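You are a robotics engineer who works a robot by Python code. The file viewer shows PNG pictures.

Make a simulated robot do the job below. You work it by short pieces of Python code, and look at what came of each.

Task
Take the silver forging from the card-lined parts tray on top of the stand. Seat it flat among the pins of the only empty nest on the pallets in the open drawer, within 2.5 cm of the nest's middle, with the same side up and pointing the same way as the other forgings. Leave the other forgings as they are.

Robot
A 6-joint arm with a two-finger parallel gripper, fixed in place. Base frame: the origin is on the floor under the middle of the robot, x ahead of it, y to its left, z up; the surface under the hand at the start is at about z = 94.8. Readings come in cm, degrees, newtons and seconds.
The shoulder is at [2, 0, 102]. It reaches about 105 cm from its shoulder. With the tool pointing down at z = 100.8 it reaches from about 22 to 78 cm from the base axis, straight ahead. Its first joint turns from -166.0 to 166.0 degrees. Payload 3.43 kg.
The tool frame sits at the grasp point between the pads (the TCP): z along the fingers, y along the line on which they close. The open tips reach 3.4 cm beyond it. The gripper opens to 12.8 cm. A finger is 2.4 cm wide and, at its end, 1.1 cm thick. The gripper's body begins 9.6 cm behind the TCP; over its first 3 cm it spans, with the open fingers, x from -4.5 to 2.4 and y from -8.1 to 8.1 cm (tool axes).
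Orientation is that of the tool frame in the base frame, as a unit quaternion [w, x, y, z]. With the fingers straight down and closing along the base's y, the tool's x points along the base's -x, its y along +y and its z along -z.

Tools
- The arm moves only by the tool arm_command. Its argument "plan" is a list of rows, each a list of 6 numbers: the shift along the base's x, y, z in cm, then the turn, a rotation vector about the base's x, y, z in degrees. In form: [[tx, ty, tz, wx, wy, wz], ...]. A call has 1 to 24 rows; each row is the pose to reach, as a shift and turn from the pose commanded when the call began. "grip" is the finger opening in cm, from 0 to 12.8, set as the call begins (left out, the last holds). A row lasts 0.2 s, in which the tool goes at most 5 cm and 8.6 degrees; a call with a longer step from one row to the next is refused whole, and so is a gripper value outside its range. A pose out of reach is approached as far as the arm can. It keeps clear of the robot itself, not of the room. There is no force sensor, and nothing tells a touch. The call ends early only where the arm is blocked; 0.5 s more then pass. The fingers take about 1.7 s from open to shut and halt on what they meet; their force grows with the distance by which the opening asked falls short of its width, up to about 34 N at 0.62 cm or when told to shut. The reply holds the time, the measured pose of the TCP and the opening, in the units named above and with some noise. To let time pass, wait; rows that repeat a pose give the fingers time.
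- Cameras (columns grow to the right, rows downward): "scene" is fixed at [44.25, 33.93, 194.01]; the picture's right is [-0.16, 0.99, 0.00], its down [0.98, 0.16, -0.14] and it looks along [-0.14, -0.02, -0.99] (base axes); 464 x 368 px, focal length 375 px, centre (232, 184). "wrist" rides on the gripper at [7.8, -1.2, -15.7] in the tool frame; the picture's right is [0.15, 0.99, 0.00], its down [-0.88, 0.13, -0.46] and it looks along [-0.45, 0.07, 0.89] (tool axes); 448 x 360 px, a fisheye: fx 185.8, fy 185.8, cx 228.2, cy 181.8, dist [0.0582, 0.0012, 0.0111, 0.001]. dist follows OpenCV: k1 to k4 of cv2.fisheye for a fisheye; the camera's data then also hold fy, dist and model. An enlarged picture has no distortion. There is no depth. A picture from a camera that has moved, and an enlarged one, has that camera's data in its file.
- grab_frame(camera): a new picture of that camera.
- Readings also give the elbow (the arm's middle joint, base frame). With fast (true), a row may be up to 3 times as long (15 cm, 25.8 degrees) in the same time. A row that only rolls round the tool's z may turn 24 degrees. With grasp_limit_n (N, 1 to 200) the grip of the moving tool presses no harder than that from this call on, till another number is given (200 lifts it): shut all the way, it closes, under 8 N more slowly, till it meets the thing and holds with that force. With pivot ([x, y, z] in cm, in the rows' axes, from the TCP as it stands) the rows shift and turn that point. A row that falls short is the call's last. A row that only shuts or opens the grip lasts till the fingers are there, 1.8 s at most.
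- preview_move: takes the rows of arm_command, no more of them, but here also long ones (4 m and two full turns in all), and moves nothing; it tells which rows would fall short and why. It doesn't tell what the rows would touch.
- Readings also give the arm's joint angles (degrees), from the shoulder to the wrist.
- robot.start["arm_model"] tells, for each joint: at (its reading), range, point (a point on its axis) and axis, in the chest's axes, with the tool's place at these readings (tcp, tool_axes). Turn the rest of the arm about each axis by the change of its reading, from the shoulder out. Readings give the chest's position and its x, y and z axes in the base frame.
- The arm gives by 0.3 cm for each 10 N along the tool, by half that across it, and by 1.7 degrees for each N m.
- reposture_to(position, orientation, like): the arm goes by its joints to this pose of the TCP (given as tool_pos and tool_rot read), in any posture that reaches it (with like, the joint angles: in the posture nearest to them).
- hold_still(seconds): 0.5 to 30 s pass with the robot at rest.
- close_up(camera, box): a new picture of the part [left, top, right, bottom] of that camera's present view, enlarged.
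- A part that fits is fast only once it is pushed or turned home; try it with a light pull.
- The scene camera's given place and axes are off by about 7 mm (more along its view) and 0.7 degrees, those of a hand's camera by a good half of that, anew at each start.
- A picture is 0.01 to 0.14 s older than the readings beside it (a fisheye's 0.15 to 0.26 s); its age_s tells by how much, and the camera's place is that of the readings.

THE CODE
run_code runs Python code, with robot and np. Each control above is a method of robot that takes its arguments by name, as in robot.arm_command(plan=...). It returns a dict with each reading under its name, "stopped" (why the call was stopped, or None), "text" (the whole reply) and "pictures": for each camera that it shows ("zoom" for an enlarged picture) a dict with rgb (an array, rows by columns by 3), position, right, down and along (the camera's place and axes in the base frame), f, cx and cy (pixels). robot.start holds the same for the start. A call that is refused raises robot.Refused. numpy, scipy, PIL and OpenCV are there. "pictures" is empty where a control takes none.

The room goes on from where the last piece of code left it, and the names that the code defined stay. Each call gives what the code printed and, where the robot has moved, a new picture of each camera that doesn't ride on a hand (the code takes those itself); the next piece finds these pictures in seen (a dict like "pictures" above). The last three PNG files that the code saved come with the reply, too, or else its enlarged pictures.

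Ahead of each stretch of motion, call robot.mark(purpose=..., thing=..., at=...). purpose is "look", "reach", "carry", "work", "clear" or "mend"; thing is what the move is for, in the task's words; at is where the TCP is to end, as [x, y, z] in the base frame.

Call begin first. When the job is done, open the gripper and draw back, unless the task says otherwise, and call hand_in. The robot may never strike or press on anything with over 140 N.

Request:
begin()

```text
The code runs in /workdir/runs/start0.
t: 0.0
tool_pos: [36.61, 40.79, 118.16]
tool_rot: [0.001, 0.0, 1.0, 0.0]
width: 12.78
joint angles: [-49.7, 13.4, 0.0, 77.2, 0.0, 89.3, 49.7]
elbow: [10.51, 10.24, 139.76]
chest position: [0.01, -0.05, 101.8]
chest axes: [[1.0, 0.0, -0.0002], [0.0, 1.0, -0.0001], [0.0002, 0.0001, 1.0]]
at 0 s; pictures: scene
```

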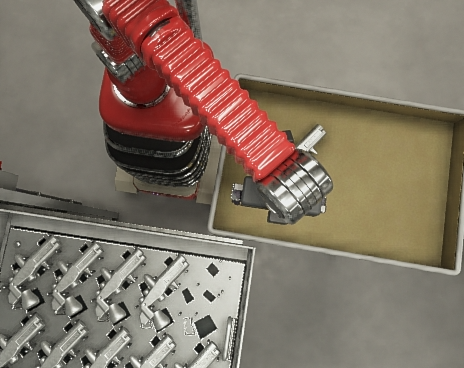

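```python
from PIL import Image
print(robot.start.keys())
print(robot.start['arm_model'])
def save(p,name,s=1):
    im=Image.fromarray(p['rgb'])
    if s!=1: im=im.resize((int(im.width*s),int(im.height*s)),Image.LANCZOS)
    im.save(name)
def info(p): print({k:v for k,v in p.items() if k!='rgb'},p['rgb'].shape)
r=robot.grab_frame(camera='wrist'); W0=r['pictures']['wrist']; info(W0); save(W0,'w0.png',2)
r=robot.grab_frame(camera='scene'); S0=r['pictures']['scene']; info(S0); save(S0,'s0.png',2)
r=robot.close_up(camera='scene',box=[0,200,260,368]); Z0=r['pictures']['zoom']; info(Z0); save(Z0,'z0.png')
```

```text
dict_keys(['stopped', 'text', 't', 'tool_pos', 'tool_rot', 'width', 'joint angles', 'elbow', 'chest position', 'chest axes', 'pictures', 'arm_model'])
{'at': [-49.69, 13.45, 0.0, 77.2, -0.02, 89.33, 49.71], 'range': [[-164.0, 164.0], [-84.0, 118.0], [0.0, 0.0], [2.0, 147.0], [-164.0, 164.0], [-115.0, 115.0], [-172.0, 172.0]], 'point': [[1.98, 0.0, -17.35], [1.98, -0.01, 0.15], [3.77, 2.11, 11.77], [10.48, 10.03, 37.97], [18.82, 19.86, 41.83], [36.49, 40.69, 41.53], [36.49, 40.69, 34.53]], 'axis': [[0.0002, 0.0001, -1.0], [-0.7626, 0.6469, -0.0001], [0.0, 0.0, 0.0], [-0.7626, 0.6469, -0.0001], [0.6468, 0.7626, -0.0111], [-0.7626, 0.6469, -0.0005], [0.0008, 0.0002, -1.0]], 'slides': [False, False, False, False, False, False, False], 'tcp': [36.51, 40.69, 16.43], 'tool_axes': [[-1.0, 0.0002, -0.0008], [0.0002, 1.0, 0.0002], [0.0008, 0.0002, -1.0]]}
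{'position': array([ 28.87,  39.52, 133.89]), 'right': array([-1.477e-01,  9.891e-01, -4.000e-04]), 'down': array([0.8806, 0.1317, 0.4552]), 'along': array([ 0.4502,  0.0669, -0.8904]), 'f': 185.8, 'cx': 228.2, 'cy': 181.8, 'fy': 185.8, 'dist': array([0.0582, 0.0012, 0.0111, 0.001 ]), 'model': 'fisheye', 'age_s': 0.237} (360, 448, 3)
{'position': array([ 44.25,  33.93, 194.01]), 'right': array([-0.1626,  0.9867,  0.    ]), 'down': array([ 0.9766,  0.1609, -0.1431]), 'along': array([-0.1411, -0.0233, -0.9897]), 'f': 375.4, 'cx': 232.0, 'cy': 184.0, 'age_s': 0.114} (368, 464, 3)
{'position': array([ 44.25,  33.93, 194.01]), 'right': array([-0.1626,  0.9867,  0.    ]), 'down': array([ 0.9766,  0.1609, -0.1431]), 'along': array([-0.1411, -0.0233, -0.9897]), 'f': 669.9, 'cx': 414.0, 'cy': 39.6, 'age_s': 0.114} (368, 464, 3)
at 0 s; pictures: w0.png, s0.png, z0.png
```

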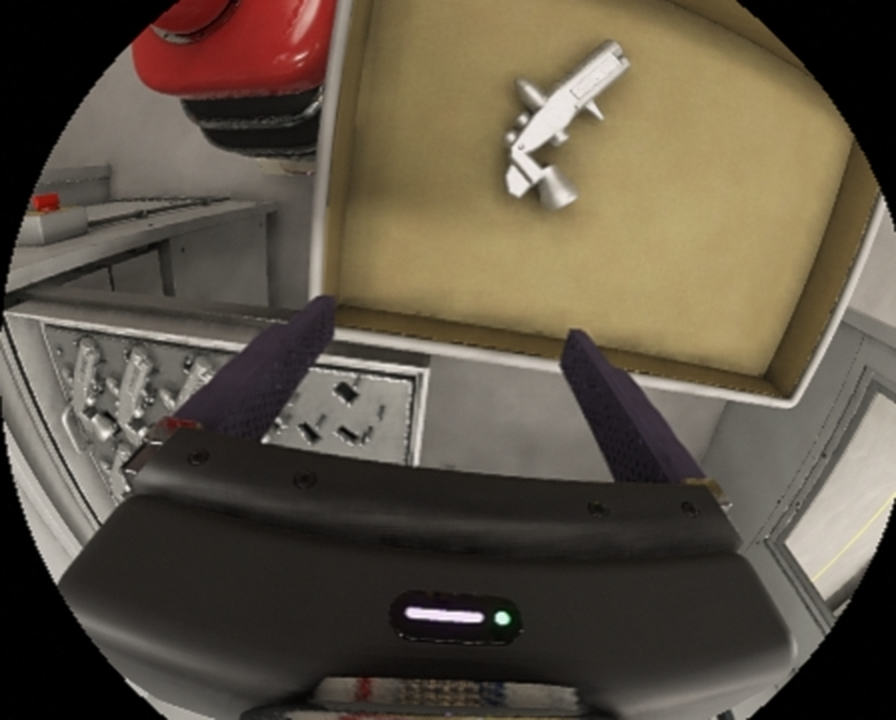

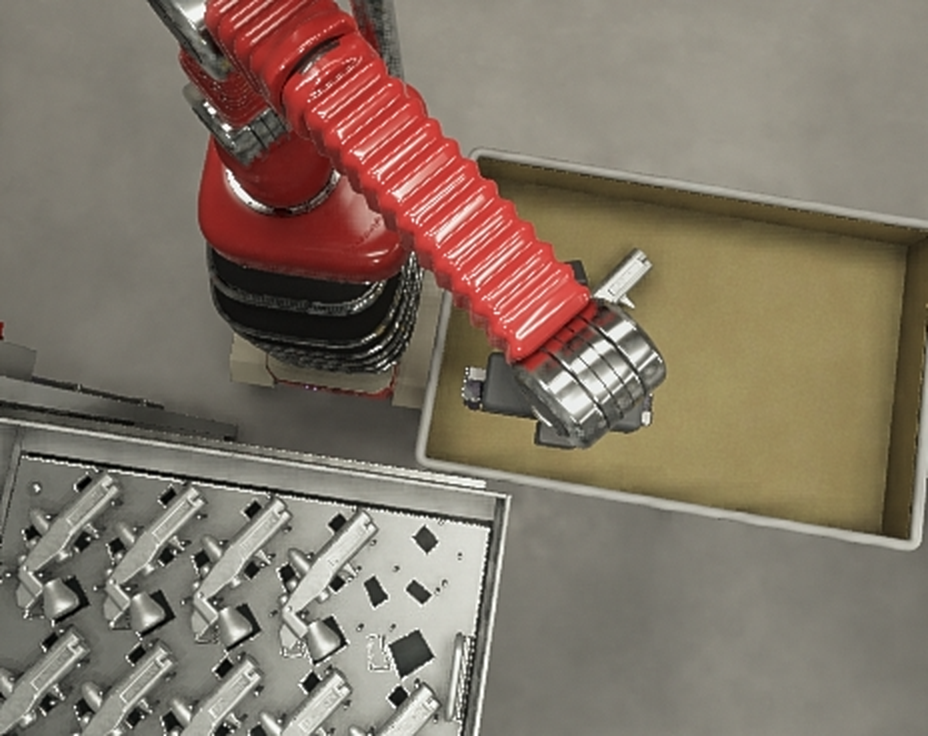

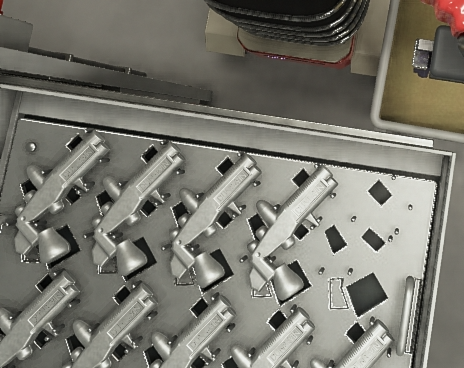

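```python
r=robot.close_up(camera='scene',box=[130,245,245,345]); Z1=r['pictures']['zoom']; info(Z1); save(Z1,'z1.png',2)
r=robot.close_up(camera='wrist',box=[230,5,340,115]); Z2=r['pictures']['zoom']; info(Z2); save(Z2,'z2.png',2)
r=robot.close_up(camera='wrist',box=[70,150,220,260]); Z3=r['pictures']['zoom']; info(Z3); save(Z3,'z3.png',2)
```

```text
{'position': array([ 44.25,  33.93, 194.01]), 'right': array([-0.1626,  0.9867,  0.    ]), 'down': array([ 0.9766,  0.1609, -0.1431]), 'along': array([-0.1411, -0.0233, -0.9897]), 'f': 1381.4, 'cx': 395.8, 'cy': -224.5, 'age_s': 0.114} (368, 464, 3)
{'position': array([ 28.87,  39.52, 133.89]), 'right': array([-1.477e-01,  9.891e-01, -4.000e-04]), 'down': array([0.8806, 0.1317, 0.4552]), 'along': array([ 0.4502,  0.0669, -0.8904]), 'f': 416.8, 'cx': 31.0, 'cy': 603.2, 'age_s': 0.237} (448, 448, 3)
{'position': array([ 28.87,  39.52, 133.89]), 'right': array([-1.477e-01,  9.891e-01, -4.000e-04]), 'down': array([0.8806, 0.1317, 0.4552]), 'along': array([ 0.4502,  0.0669, -0.8904]), 'f': 411.9, 'cx': 466.0, 'cy': 153.2, 'age_s': 0.237} (448, 448, 3)
at 0 s; pictures: z1.png, z2.png, z3.png
```

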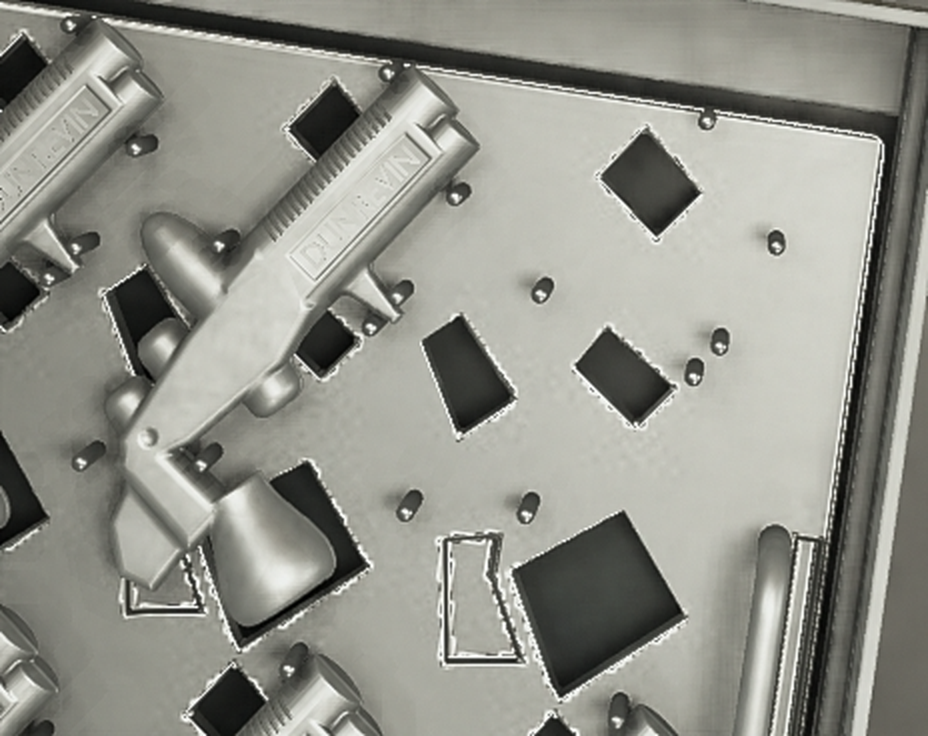

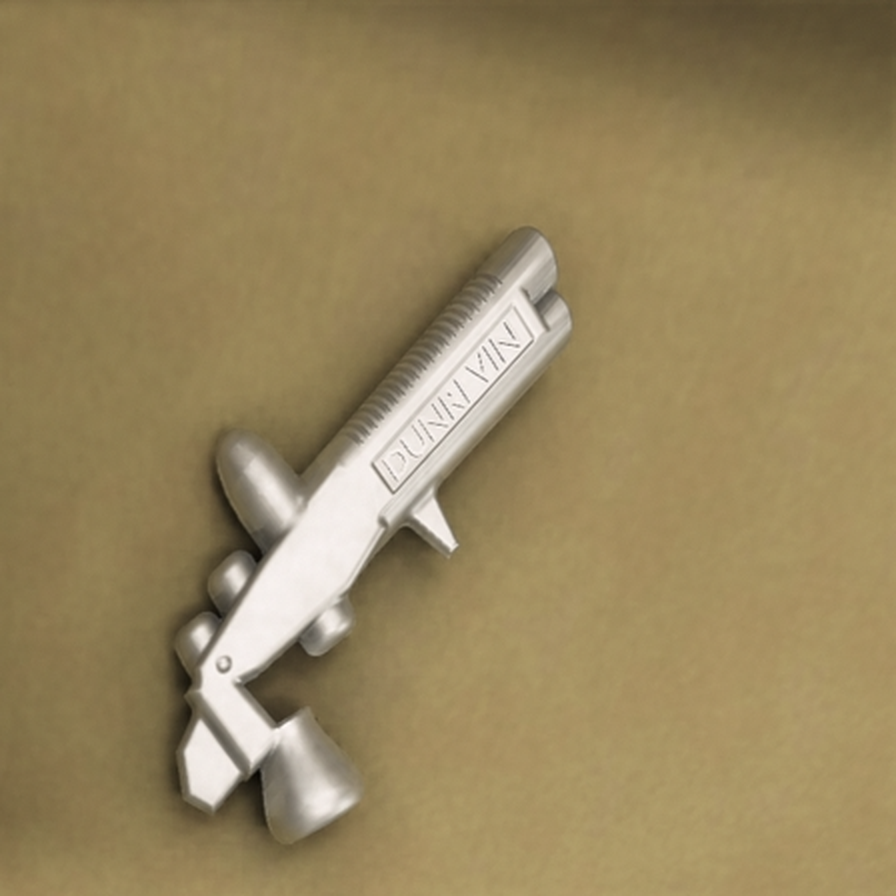

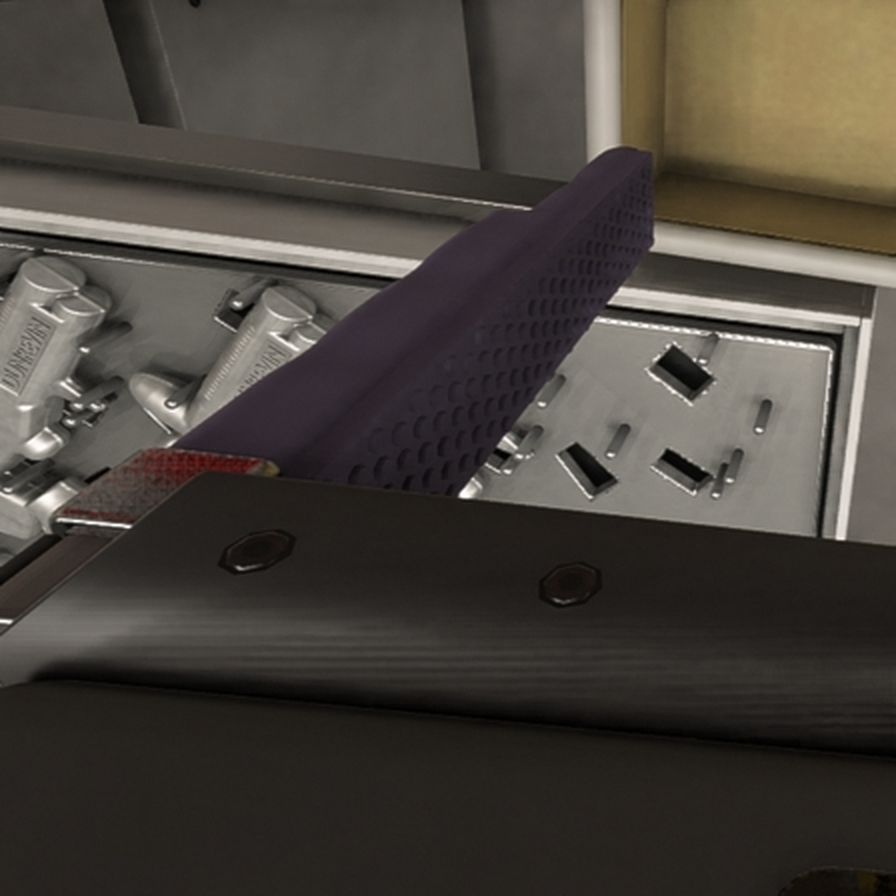

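```python
import cv2
def ray(p,u,v):
    x=(u-p['cx'])/p['f']; y=(v-p['cy'])/p.get('fy',p['f'])
    if p.get('model')=='fisheye':
        td=np.hypot(x,y); th=td; k=p['dist']
        for _ in range(20):
            g=th*(1+k[0]*th**2+k[1]*th**4+k[2]*th**6+k[3]*th**8)-td
            dg=1+3*k[0]*th**2+5*k[1]*th**4+7*k[2]*th**6+9*k[3]*th**8
            th-=g/dg
        d=np.array([x/td*np.sin(th),y/td*np.sin(th),np.cos(th)])
    else: d=np.array([x,y,1.])
    D=d[0]*p['right']+d[1]*p['down']+d[2]*p['along']
    return np.array(p['position'],float),D/np.linalg.norm(D)
def onz(p,u,v,z):
    o,d=ray(p,u,v); return o+d*(z-o[2])/d[2]
def tri(rays):
    A=np.zeros((3,3));b=np.zeros(3)
    for o,d in rays:
        M=np.eye(3)-np.outer(d,d);A+=M;b+=M@o
    X=np.linalg.solve(A,b)
    return X,[round(float(np.linalg.norm(np.cross(X-o,d))),2) for o,d in rays]
def proj(p,X):
    X=np.asarray(X,float)-p['position']; c=np.array([X@p['right'],X@p['down'],X@p['along']])
    if p.get('model')=='fisheye':
        r=np.hypot(c[0],c[1]); th=np.arctan2(r,c[2]);k=p['dist']
        td=th*(1+k[0]*th**2+k[1]*th**4+k[2]*th**6+k[3]*th**8)
        return np.array([p['cx']+p['f']*td*c[0]/r,p['cy']+p['fy']*td*c[1]/r])
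    return np.array([p['cx']+p['f']*c[0]/c[2],p['cy']+p['f']*c[1]/c[2]])
np.set_printoptions(precision=2,suppress=True)
# pallet holes corners: Z1 vs Z3
pairs={'h1top':((646,127),(676,345)),'h1r':((702,190),(714,378)),'h1b':((657,238),(690,400)),'h1l':((599,176),(651,368)),
'h2 t':((461,314),(580,442)),'h2 b':((459,436),(593,497)),'h3 t':((609,326),(672,448)),'h3 b':((638,427),(695,492)),'palcorner':((882,140),(834,339))}
for k,(a,b) in pairs.items():
    print(k,tri([ray(Z1,a[0]/2,a[1]/2),ray(Z3,b[0]/2,b[1]/2)]))
r=robot.close_up(camera='scene',box=[275,110,345,170]); Z4=r['pictures']['zoom']; info(Z4); save(Z4,'z4.png',2)
r=robot.close_up(camera='wrist',box=[130,165,225,240]); Z5=r['pictures']['zoom']; info(Z5); save(Z5,'z5.png',2)
r=robot.close_up(camera='scene',box=[175,250,245,345]); Z6=r['pictures']['zoom']; info(Z6); save(Z6,'z6.png',2)
```

```text
h1top (array([50.9 , 29.97, 98.29]), [0.05, 0.05])
h1r (array([52.61, 32.04, 98.3 ]), [0.21, 0.21])
h1b (array([54.45, 30.77, 97.86]), [0.23, 0.23])
h1l (array([52.8 , 28.61, 97.77]), [0.09, 0.09])
h2 t (array([58.06, 24.79, 97.78]), [0.08, 0.08])
h2 b (array([62.  , 25.35, 97.57]), [0.17, 0.17])
h3 t (array([57.61, 29.77, 97.94]), [0.12, 0.12])
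h3 b (array([60.69, 31.15, 97.71]), [0.27, 0.27])
palcorner (array([50.07, 37.82, 97.17]), [0.22, 0.22])
{'position': array([ 44.25,  33.93, 194.01]), 'right': array([-0.16,  0.99,  0.  ]), 'down': array([ 0.98,  0.16, -0.14]), 'along': array([-0.14, -0.02, -0.99]), 'f': 2302.4, 'cx': -246.4, 'cy': 453.9, 'age_s': 0.114} (368, 464, 3)
{'position': array([ 28.87,  39.52, 133.89]), 'right': array([-0.15,  0.99, -0.  ]), 'down': array([0.88, 0.13, 0.46]), 'along': array([ 0.45,  0.07, -0.89]), 'f': 781.7, 'cx': 461.3, 'cy': 125.6, 'age_s': 0.237} (448, 448, 3)
{'position': array([ 44.25,  33.93, 194.01]), 'right': array([-0.16,  0.99,  0.  ]), 'down': array([ 0.98,  0.16, -0.14]), 'along': array([-0.14, -0.02, -0.99]), 'f': 1454.1, 'cx': 317.2, 'cy': -255.7, 'age_s': 0.114} (368, 464, 3)
at 0 s; pictures: z4.png, z5.png, z6.png
```

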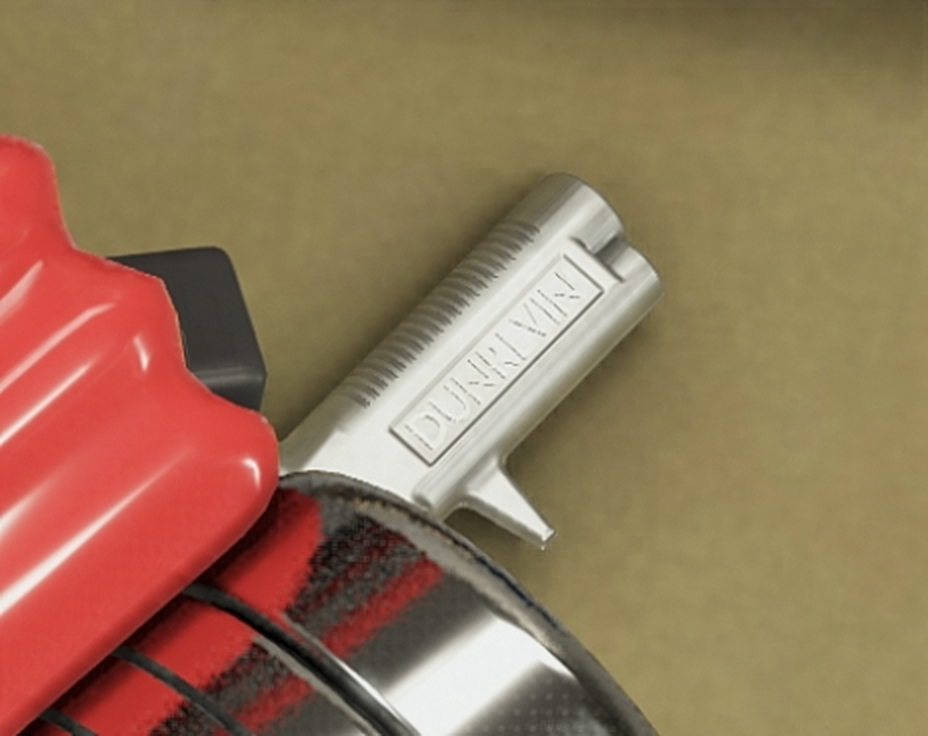

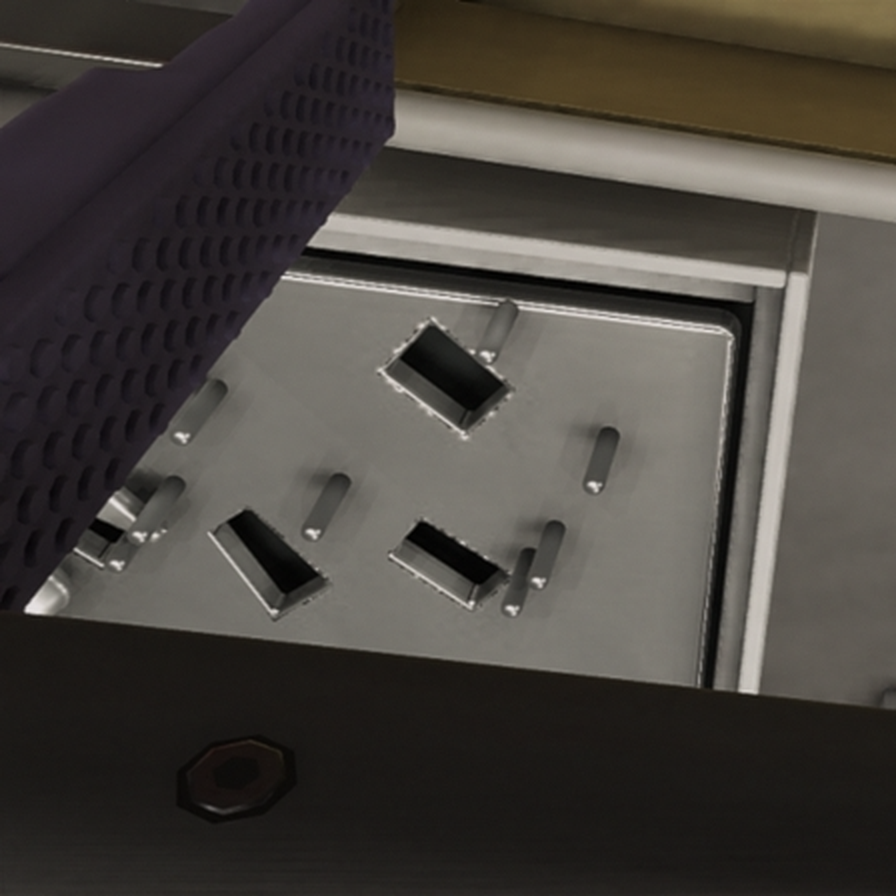

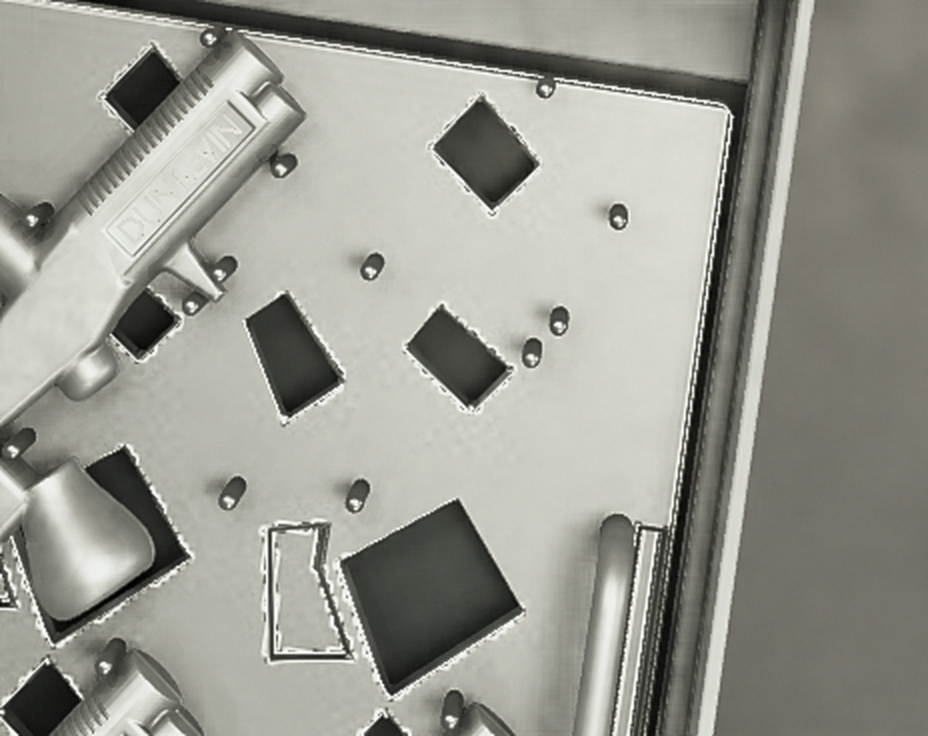

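```python
L4=[(567,254),(603,292),(431,465),(390,427)]
L2=[(512,305),(534,343),(393,493),(372,463)]
L1=[(404,127),(430,156),(314,281),(289,257)]
for a,b in zip(L4,L2): print(tri([ray(Z4,a[0]/2,a[1]/2),ray(Z2,b[0]/2,b[1]/2)]))
for z in (97,98):
  print('z',z)
  A=np.array([onz(Z4,a[0]/2,a[1]/2,z) for a in L4]); B=np.array([onz(Z2,a[0]/2,a[1]/2,z) for a in L2]); C=np.array([onz(Z1,a[0]/2,a[1]/2,z) for a in L1])
  for P in (A,B,C):
    d=(P[0]+P[1]-P[2]-P[3])/2
    print(P.mean(0),np.linalg.norm(d),np.degrees(np.arctan2(d[1],d[0])))
r=robot.close_up(camera='scene',box=[130,245,210,335]); Z7=r['pictures']['zoom']; info(Z7); save(Z7,'z7.png',3)
r=robot.close_up(camera='wrist',box=[245,15,325,110]); Z8=r['pictures']['zoom']; info(Z8); save(Z8,'z8.png',2)
r=robot.close_up(camera='scene',box=[0,215,150,368]); Z9=r['pictures']['zoom']; info(Z9); save(Z9,'z9.png',2)
```

```text
(array([11.5 , 52.89, 93.17]), [0.27, 0.27])
(array([12.81, 53.52, 94.66]), [0.36, 0.36])
(array([17.39, 50.15, 94.67]), [0.37, 0.37])
(array([16.32, 49.38, 93.4 ]), [0.37, 0.37])
z 97
[15.08 50.87 97.  ] 5.480798024637322 144.0193467727057
[15.91 50.66 97.  ] 5.451536864093782 143.47394140047172
[55.2 20.7 97. ] 5.762879531497778 147.21845440325419
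z 98
[15.39 50.69 98.  ] 5.424300776676935 144.01934677270563
[16.26 50.35 98.  ] 5.3037586894097535 143.47394140047177
[55.09 20.84 98.  ] 5.7034745265343965 147.21845440325419
{'position': array([ 44.25,  33.93, 194.01]), 'right': array([-0.16,  0.99,  0.  ]), 'down': array([ 0.98,  0.16, -0.14]), 'along': array([-0.14, -0.02, -0.99]), 'f': 1534.9, 'cx': 485.5, 'cy': -249.4, 'age_s': 0.114} (368, 464, 3)
{'position': array([ 28.87,  39.52, 133.89]), 'right': array([-0.15,  0.99, -0.  ]), 'down': array([0.88, 0.13, 0.46]), 'along': array([ 0.45,  0.07, -0.89]), 'f': 516.5, 'cx': 8.9, 'cy': 656.5, 'age_s': 0.237} (448, 448, 3)
{'position': array([ 44.25,  33.93, 194.01]), 'right': array([-0.16,  0.99,  0.  ]), 'down': array([ 0.98,  0.16, -0.14]), 'along': array([-0.14, -0.02, -0.99]), 'f': 902.9, 'cx': 558.0, 'cy': -74.6, 'age_s': 0.114} (368, 464, 3)
at 0 s; pictures: z7.png, z8.png, z9.png
```

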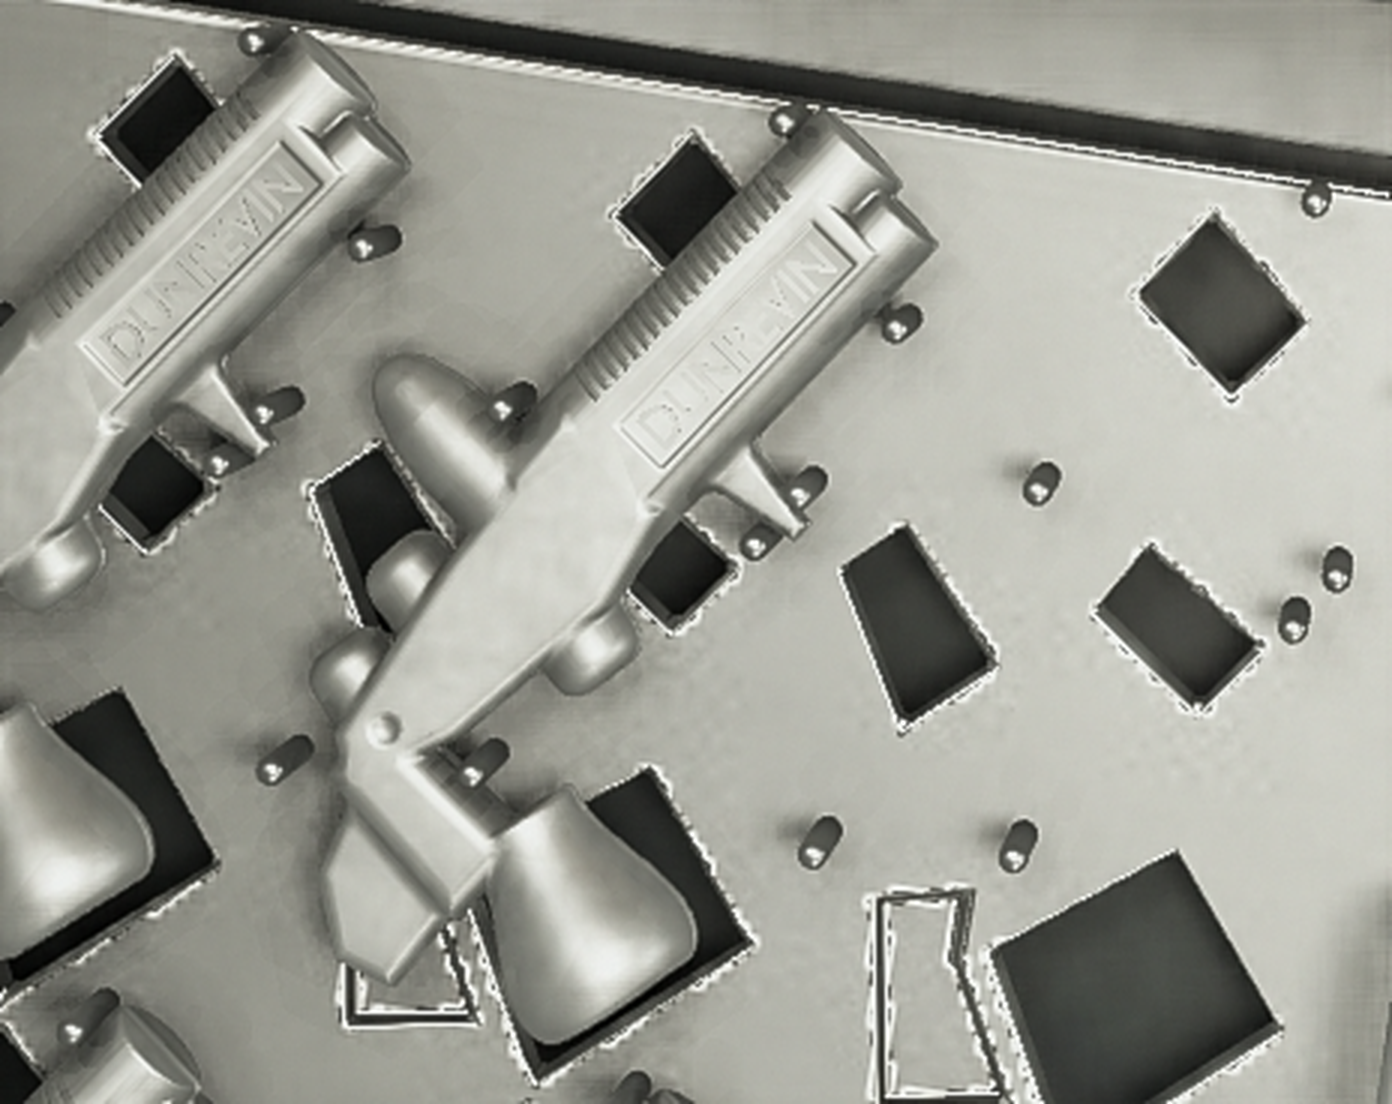

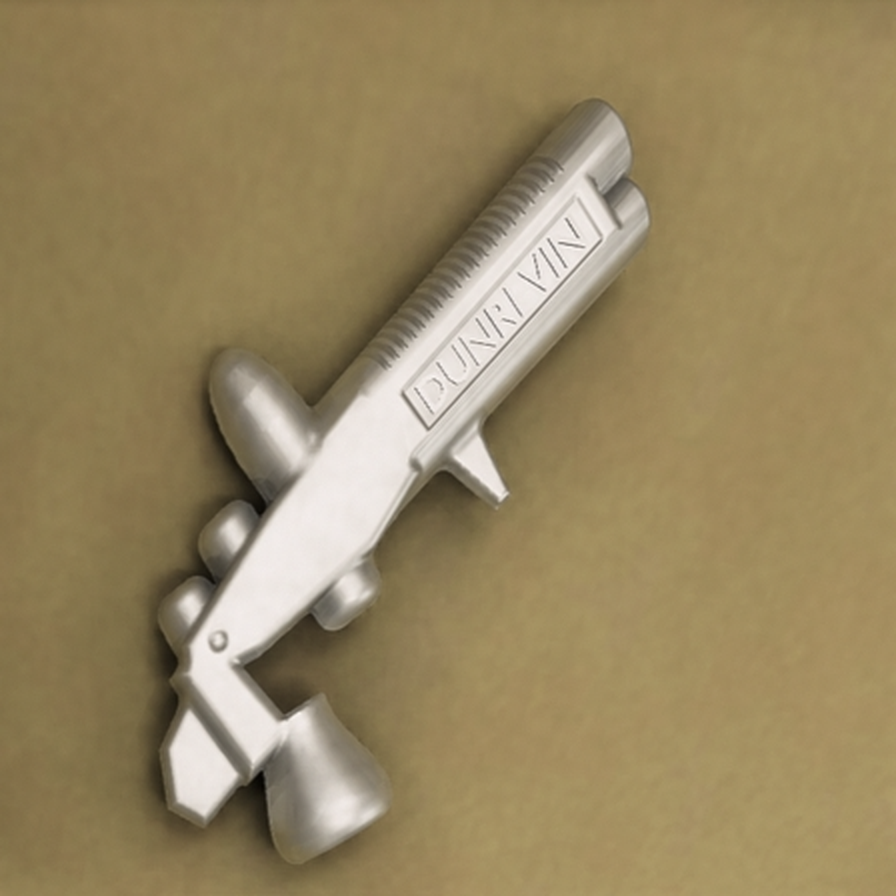

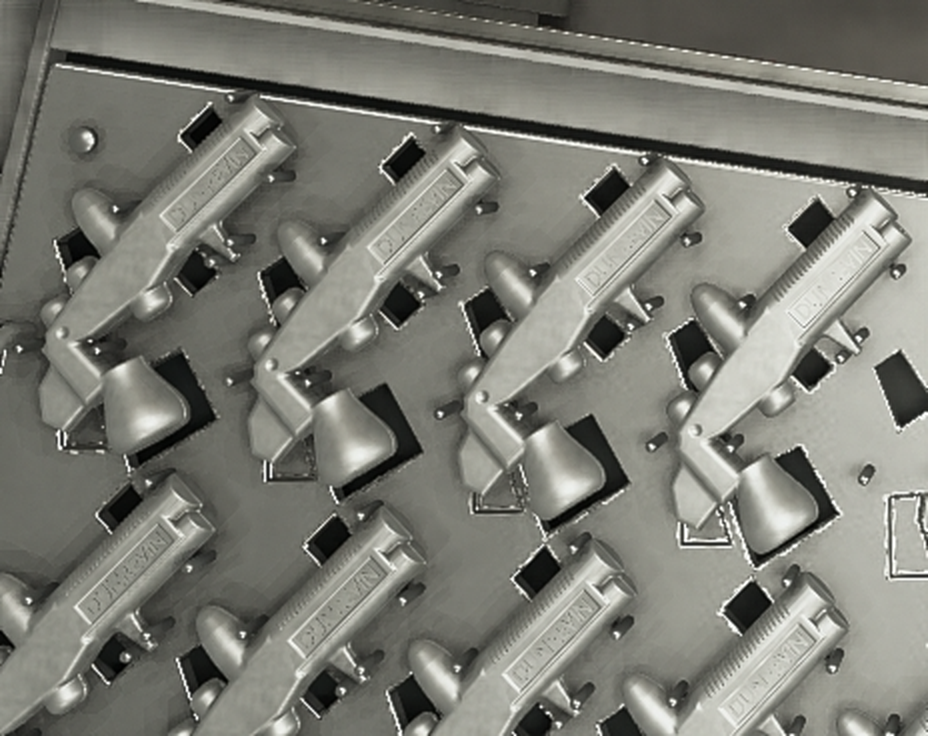

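```python
zp=97.8
for base,tip in [((608,436),(594,487)),((341,482),(311,533)),((554,529),(539,582)),((527,555),(513,609)),((508,308),(487,356))]:
    B=onz(Z5,base[0]/2,base[1]/2,zp); o,d=ray(Z5,tip[0]/2,tip[1]/2)
    t=((B-o)[:2]@d[:2])/(d[:2]@d[:2]); print(B,o+t*d)
def rect(p,z,c,ang,w,h,s=40):
    # top view: image right = direction ang (deg), up = ang+90
    e1=np.array([np.cos(np.radians(ang)),np.sin(np.radians(ang)),0]); e2=np.array([-e1[1],e1[0],0])
    U,V=np.meshgrid((np.arange(int(w*s))+.5)/s-w/2,h/2-(np.arange(int(h*s))+.5)/s)
    X=np.array([c[0],c[1],z])+U[...,None]*e1+V[...,None]*e2-p['position']
    a=X@p['right'];b=X@p['down'];cc=X@p['along']
    if p.get('model')=='fisheye':
        r=np.hypot(a,b); th=np.arctan2(r,cc);k=p['dist']
        td=th*(1+k[0]*th**2+k[1]*th**4+k[2]*th**6+k[3]*th**8)
        u=p['cx']+p['f']*td*a/r; v=p['cy']+p['fy']*td*b/r
    else: u=p['cx']+p['f']*a/cc; v=p['cy']+p['f']*b/cc
    return cv2.remap(p['rgb'],(u-.5).astype('f4'),(v-.5).astype('f4'),cv2.INTER_CUBIC)
def grid(im,w,h,s=40):
    im=im.copy()
    for i in range(-int(w/2),int(w/2)+1):
        for j in range(-int(h/2),int(h/2)+1):
            cv2.circle(im,(int((i+w/2)*s),int((h/2-j)*s)),2 if (i%5==0 and j%5==0) else 1,(255,0,0) if (i==0 or j==0) else (0,0,255),-1)
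    return im
C=np.array([onz(Z1,a[0]/2,a[1]/2,101) for a in L1]).mean(0)
a=rect(Z1,101,C[:2]+np.array([.84,-.54])*3,147.2,26,14,45)
B=np.array([onz(Z2,a_[0]/2,a_[1]/2,97.5) for a_ in L2]).mean(0)
b=rect(Z8,97.5,B[:2]+np.array([.80,-.595])*3,143.5,26,14,45)
Image.fromarray(np.vstack([grid(a,26,14,45),grid(b,26,14,45)])).save('r.png')
print(C,B)
```

```text
[54.07 34.49 97.8 ] [ 54.08  34.55 100.16]
[56.72 27.17 97.8 ] [ 56.71  27.15 100.14]
[57.47 33.15 97.8 ] [ 57.49  33.23 100.11]
[58.52 32.42 97.8 ] [ 58.55  32.55 100.1 ]
[50.4  31.65 97.8 ] [ 50.42  31.69 100.22]
[ 54.75  21.25 101.  ] [16.09 50.5  97.5 ]
at 0 s; pictures: r.png
```

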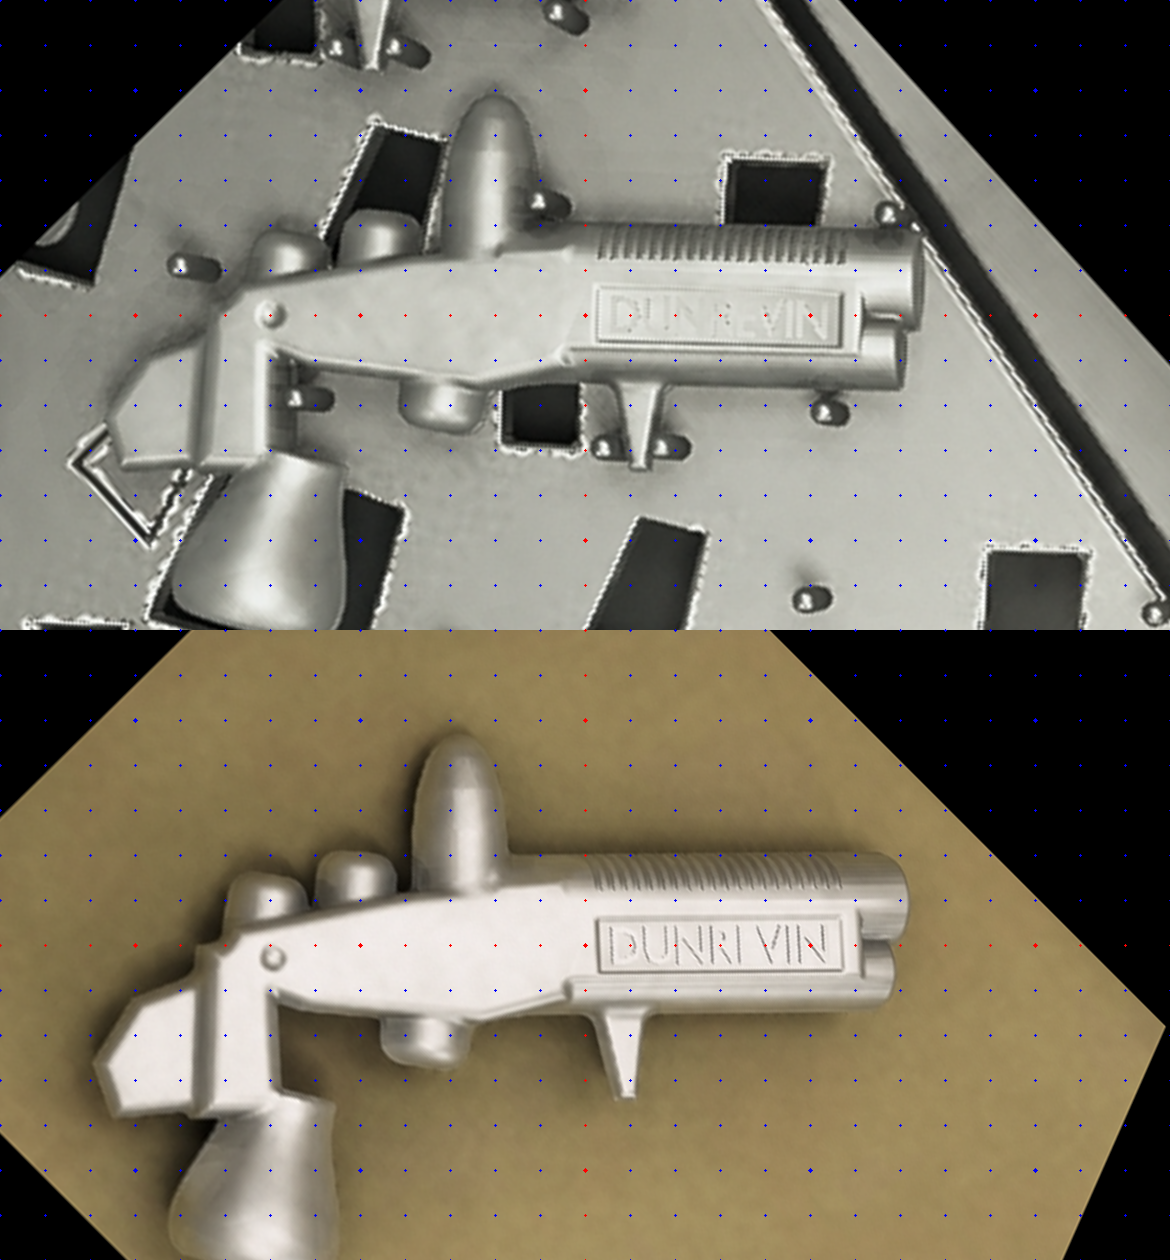

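```python
r=robot.close_up(camera='wrist',box=[55,165,115,225]); Z10=r['pictures']['zoom']; info(Z10); save(Z10,'z10.png',2)
r=robot.close_up(camera='wrist',box=[20,155,80,235]); Z11=r['pictures']['zoom']; info(Z11); save(Z11,'z11.png',2)
r=robot.close_up(camera='scene',box=[0,225,65,320]); Z12=r['pictures']['zoom']; info(Z12); save(Z12,'z12.png',2.5)
```

```text
{'position': array([ 28.87,  39.52, 133.89]), 'right': array([-0.15,  0.99, -0.  ]), 'down': array([0.88, 0.13, 0.46]), 'along': array([ 0.45,  0.07, -0.89]), 'f': 788.7, 'cx': 984.4, 'cy': 148.1, 'age_s': 0.237} (448, 448, 3)
{'position': array([ 28.87,  39.52, 133.89]), 'right': array([-0.15,  0.99, -0.  ]), 'down': array([0.88, 0.13, 0.46]), 'along': array([ 0.45,  0.07, -0.89]), 'f': 573.0, 'cx': 1003.4, 'cy': 158.8, 'age_s': 0.237} (448, 448, 3)
{'position': array([ 44.25,  33.93, 194.01]), 'right': array([-0.16,  0.99,  0.  ]), 'down': array([ 0.98,  0.16, -0.14]), 'along': array([-0.14, -0.02, -0.99]), 'f': 1454.1, 'cx': 898.7, 'cy': -158.8, 'age_s': 0.114} (368, 464, 3)
at 0 s; pictures: z10.png, z11.png, z12.png
```

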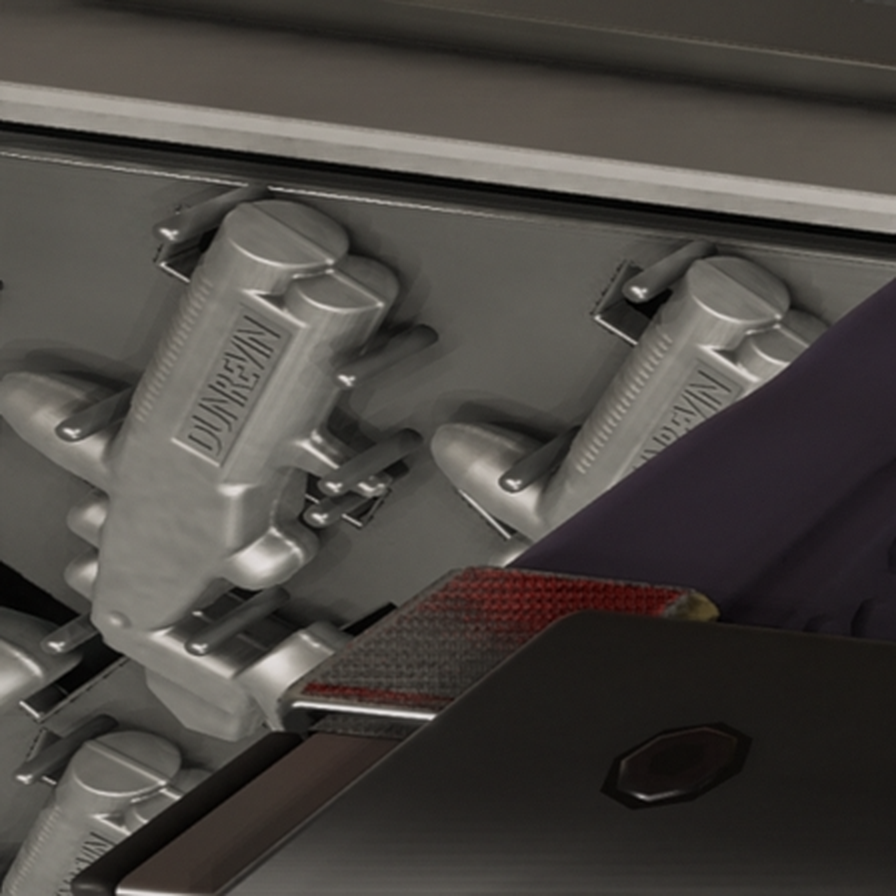

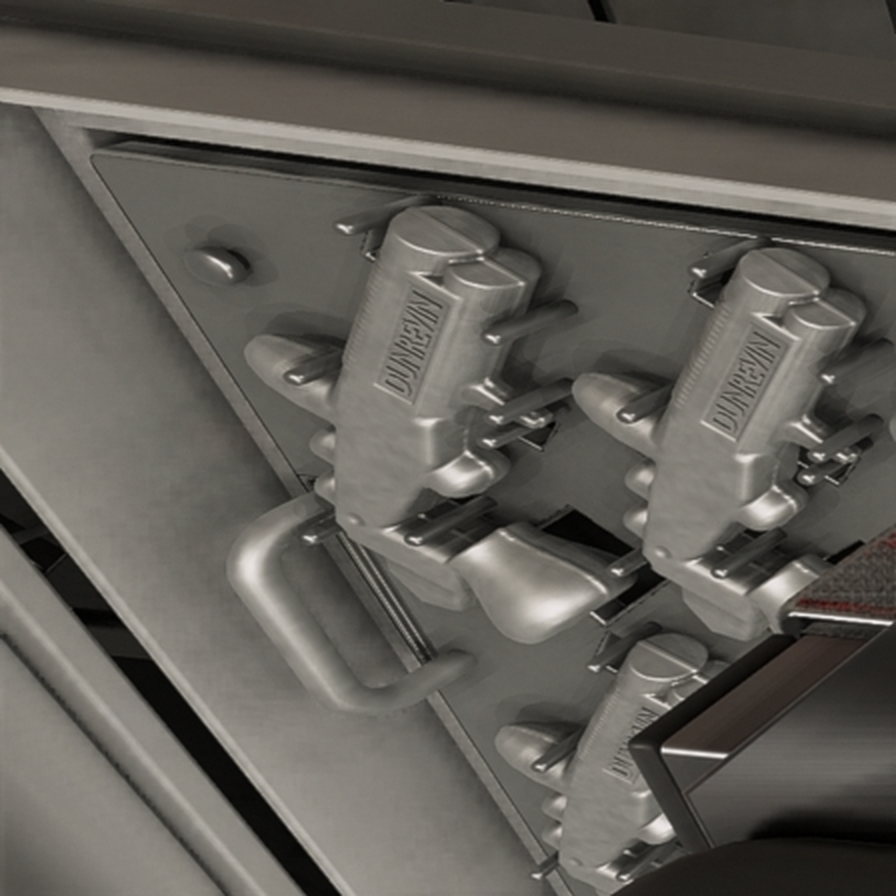

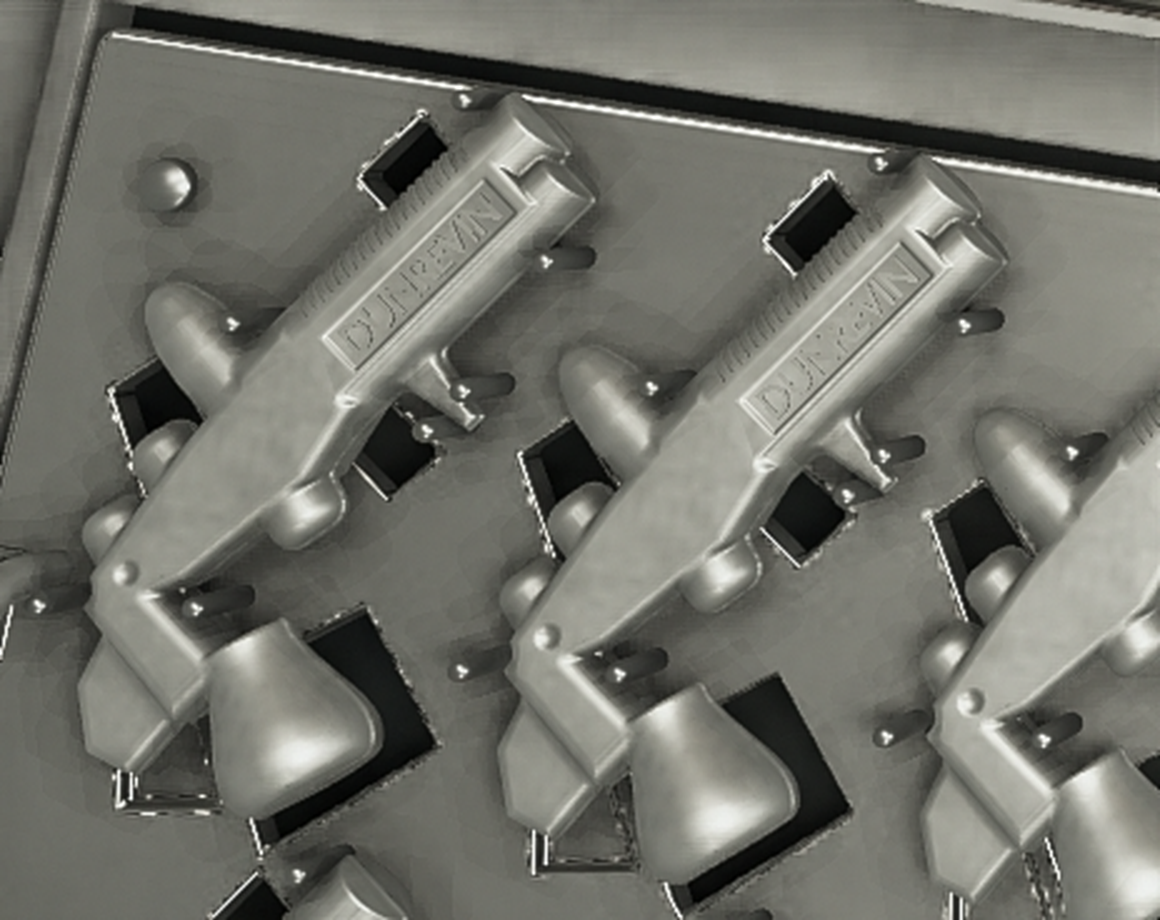

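```python
from scipy.spatial.transform import Rotation as Rot
def q2R(q): return Rot.from_quat([q[1],q[2],q[3],q[0]])
cmd={'p':np.array(robot.start['tool_pos'],float),'R':q2R([0,0,1,0])}
def Rdown(ang): # tool x along world angle ang
    return Rot.from_euler('z',ang-180,degrees=True)*q2R([0,0,1,0])
def rows_to(p,R,n):
    dp=np.array(p)-cmd['p']; dw=(R*cmd['R'].inv()).as_rotvec(degrees=True)
    s=[(1-np.cos(np.pi*(i+1)/n))/2 for i in range(n)]
    return [list(np.r_[dp*a,dw*a]) for a in s]
log=[]
def run(rows,**kw):
    rows=[[float(x) for x in r_] for r_ in rows]
    r=robot.arm_command(plan=rows,**kw)
    cmd['p']=cmd['p']+np.array(rows[-1][:3]); cmd['R']=Rot.from_rotvec(rows[-1][3:],degrees=True)*cmd['R']
    print('stopped',r['stopped'],'t',r['t'],'pos',np.array(r['tool_pos']),'cmd',cmd['p'],'rot err',(q2R(r['tool_rot'])*cmd['R'].inv()).as_rotvec(degrees=True),'w',r['width'])
    log.append(r); return r
tgt=[19.3,46.8,108.0]
rows=rows_to(tgt,Rdown(143.5),9)
print(robot.preview_move(plan=[[float(x) for x in r_] for r_ in rows])['text'])
robot.mark(purpose='reach',thing='silver forging',at=[19.9,46.2,98.7])
r=run(rows,grip=10.0)
r=robot.grab_frame(camera='wrist'); W1=r['pictures']['wrist']; info(W1); save(W1,'w1.png',2); print(r['text'])
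```

```text
every row is in reach
stopped None t 3.0 pos [ 19.25  46.92 107.96] cmd [ 19.3  46.8 108. ] rot err [ 0.11 -0.04  0.14] w 9.98
{'position': array([ 12.34,  50.41, 123.67]), 'right': array([0.47, 0.88, 0.  ]), 'down': array([ 0.79, -0.42,  0.46]), 'along': array([ 0.4 , -0.21, -0.89]), 'f': 185.8, 'cx': 228.2, 'cy': 181.8, 'fy': 185.8, 'dist': array([0.06, 0.  , 0.01, 0.  ]), 'model': 'fisheye', 'age_s': 0.252} (360, 448, 3)
taken
at 3 s; pictures: scene, w1.png
```

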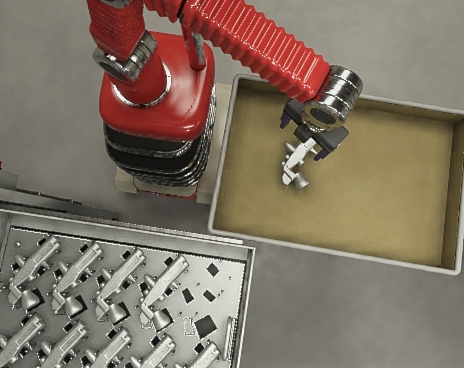

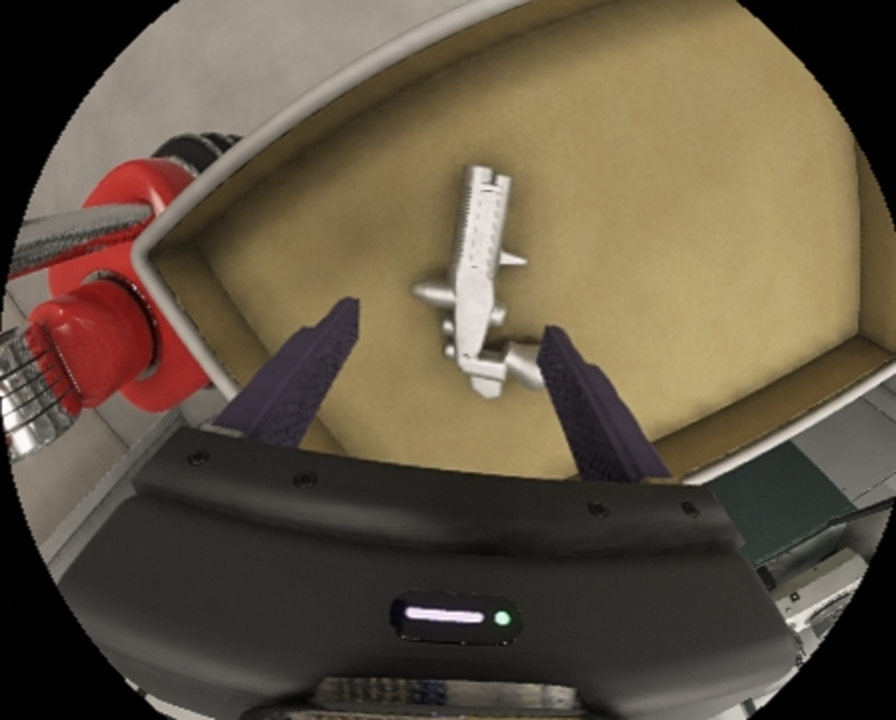

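```python
r=robot.close_up(camera='wrist',box=[170,75,300,205]); A1=r['pictures']['zoom']; info(A1); save(A1,'a1.png',2.5); print(r['text'])
r=robot.close_up(camera='scene',box=[268,125,345,195]); A2=r['pictures']['zoom']; info(A2); save(A2,'a2.png',2.5)
r=robot.close_up(camera='wrist',box=[200,130,275,205]); A3=r['pictures']['zoom']; info(A3); save(A3,'a3.png',2.5)
print(log[-1]['text'])
```

```text
{'position': array([ 12.34,  50.41, 123.67]), 'right': array([0.47, 0.88, 0.  ]), 'down': array([ 0.79, -0.42,  0.46]), 'along': array([ 0.4 , -0.21, -0.89]), 'f': 559.3, 'cx': 198.7, 'cy': 372.7, 'age_s': 0.252} (448, 448, 3)
3.01 times; it has an f, cx and cy of its own
{'position': array([ 44.25,  33.93, 194.01]), 'right': array([-0.16,  0.99,  0.  ]), 'down': array([ 0.98,  0.16, -0.14]), 'along': array([-0.14, -0.02, -0.99]), 'f': 1973.5, 'cx': -159.7, 'cy': 310.2, 'age_s': 0.062} (368, 464, 3)
{'position': array([ 12.34,  50.41, 123.67]), 'right': array([0.47, 0.88, 0.  ]), 'down': array([ 0.79, -0.42,  0.46]), 'along': array([ 0.4 , -0.21, -0.89]), 'f': 1070.0, 'cx': 167.2, 'cy': 310.9, 'age_s': 0.252} (448, 448, 3)
t: 3.0
tool_pos: [19.25, 46.92, 107.96]
tool_rot: [0.0, 0.312, 0.95, 0.001]
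width: 9.98
joint angles: [-69.7, 8.9, 0.0, 97.5, -0.1, 73.4, 106.2]
elbow: [5.42, 9.5, 140.82]
joints allow a turn about the tool's z of: [60.0, -270.0]
chest position: [-0.0, -0.05, 101.8]
chest axes: [[1.0, 0.0, -0.0001], [0.0, 1.0, -0.0001], [0.0001, 0.0001, 1.0]]
at 3 s; pictures: a1.png, a2.png, a3.png
```

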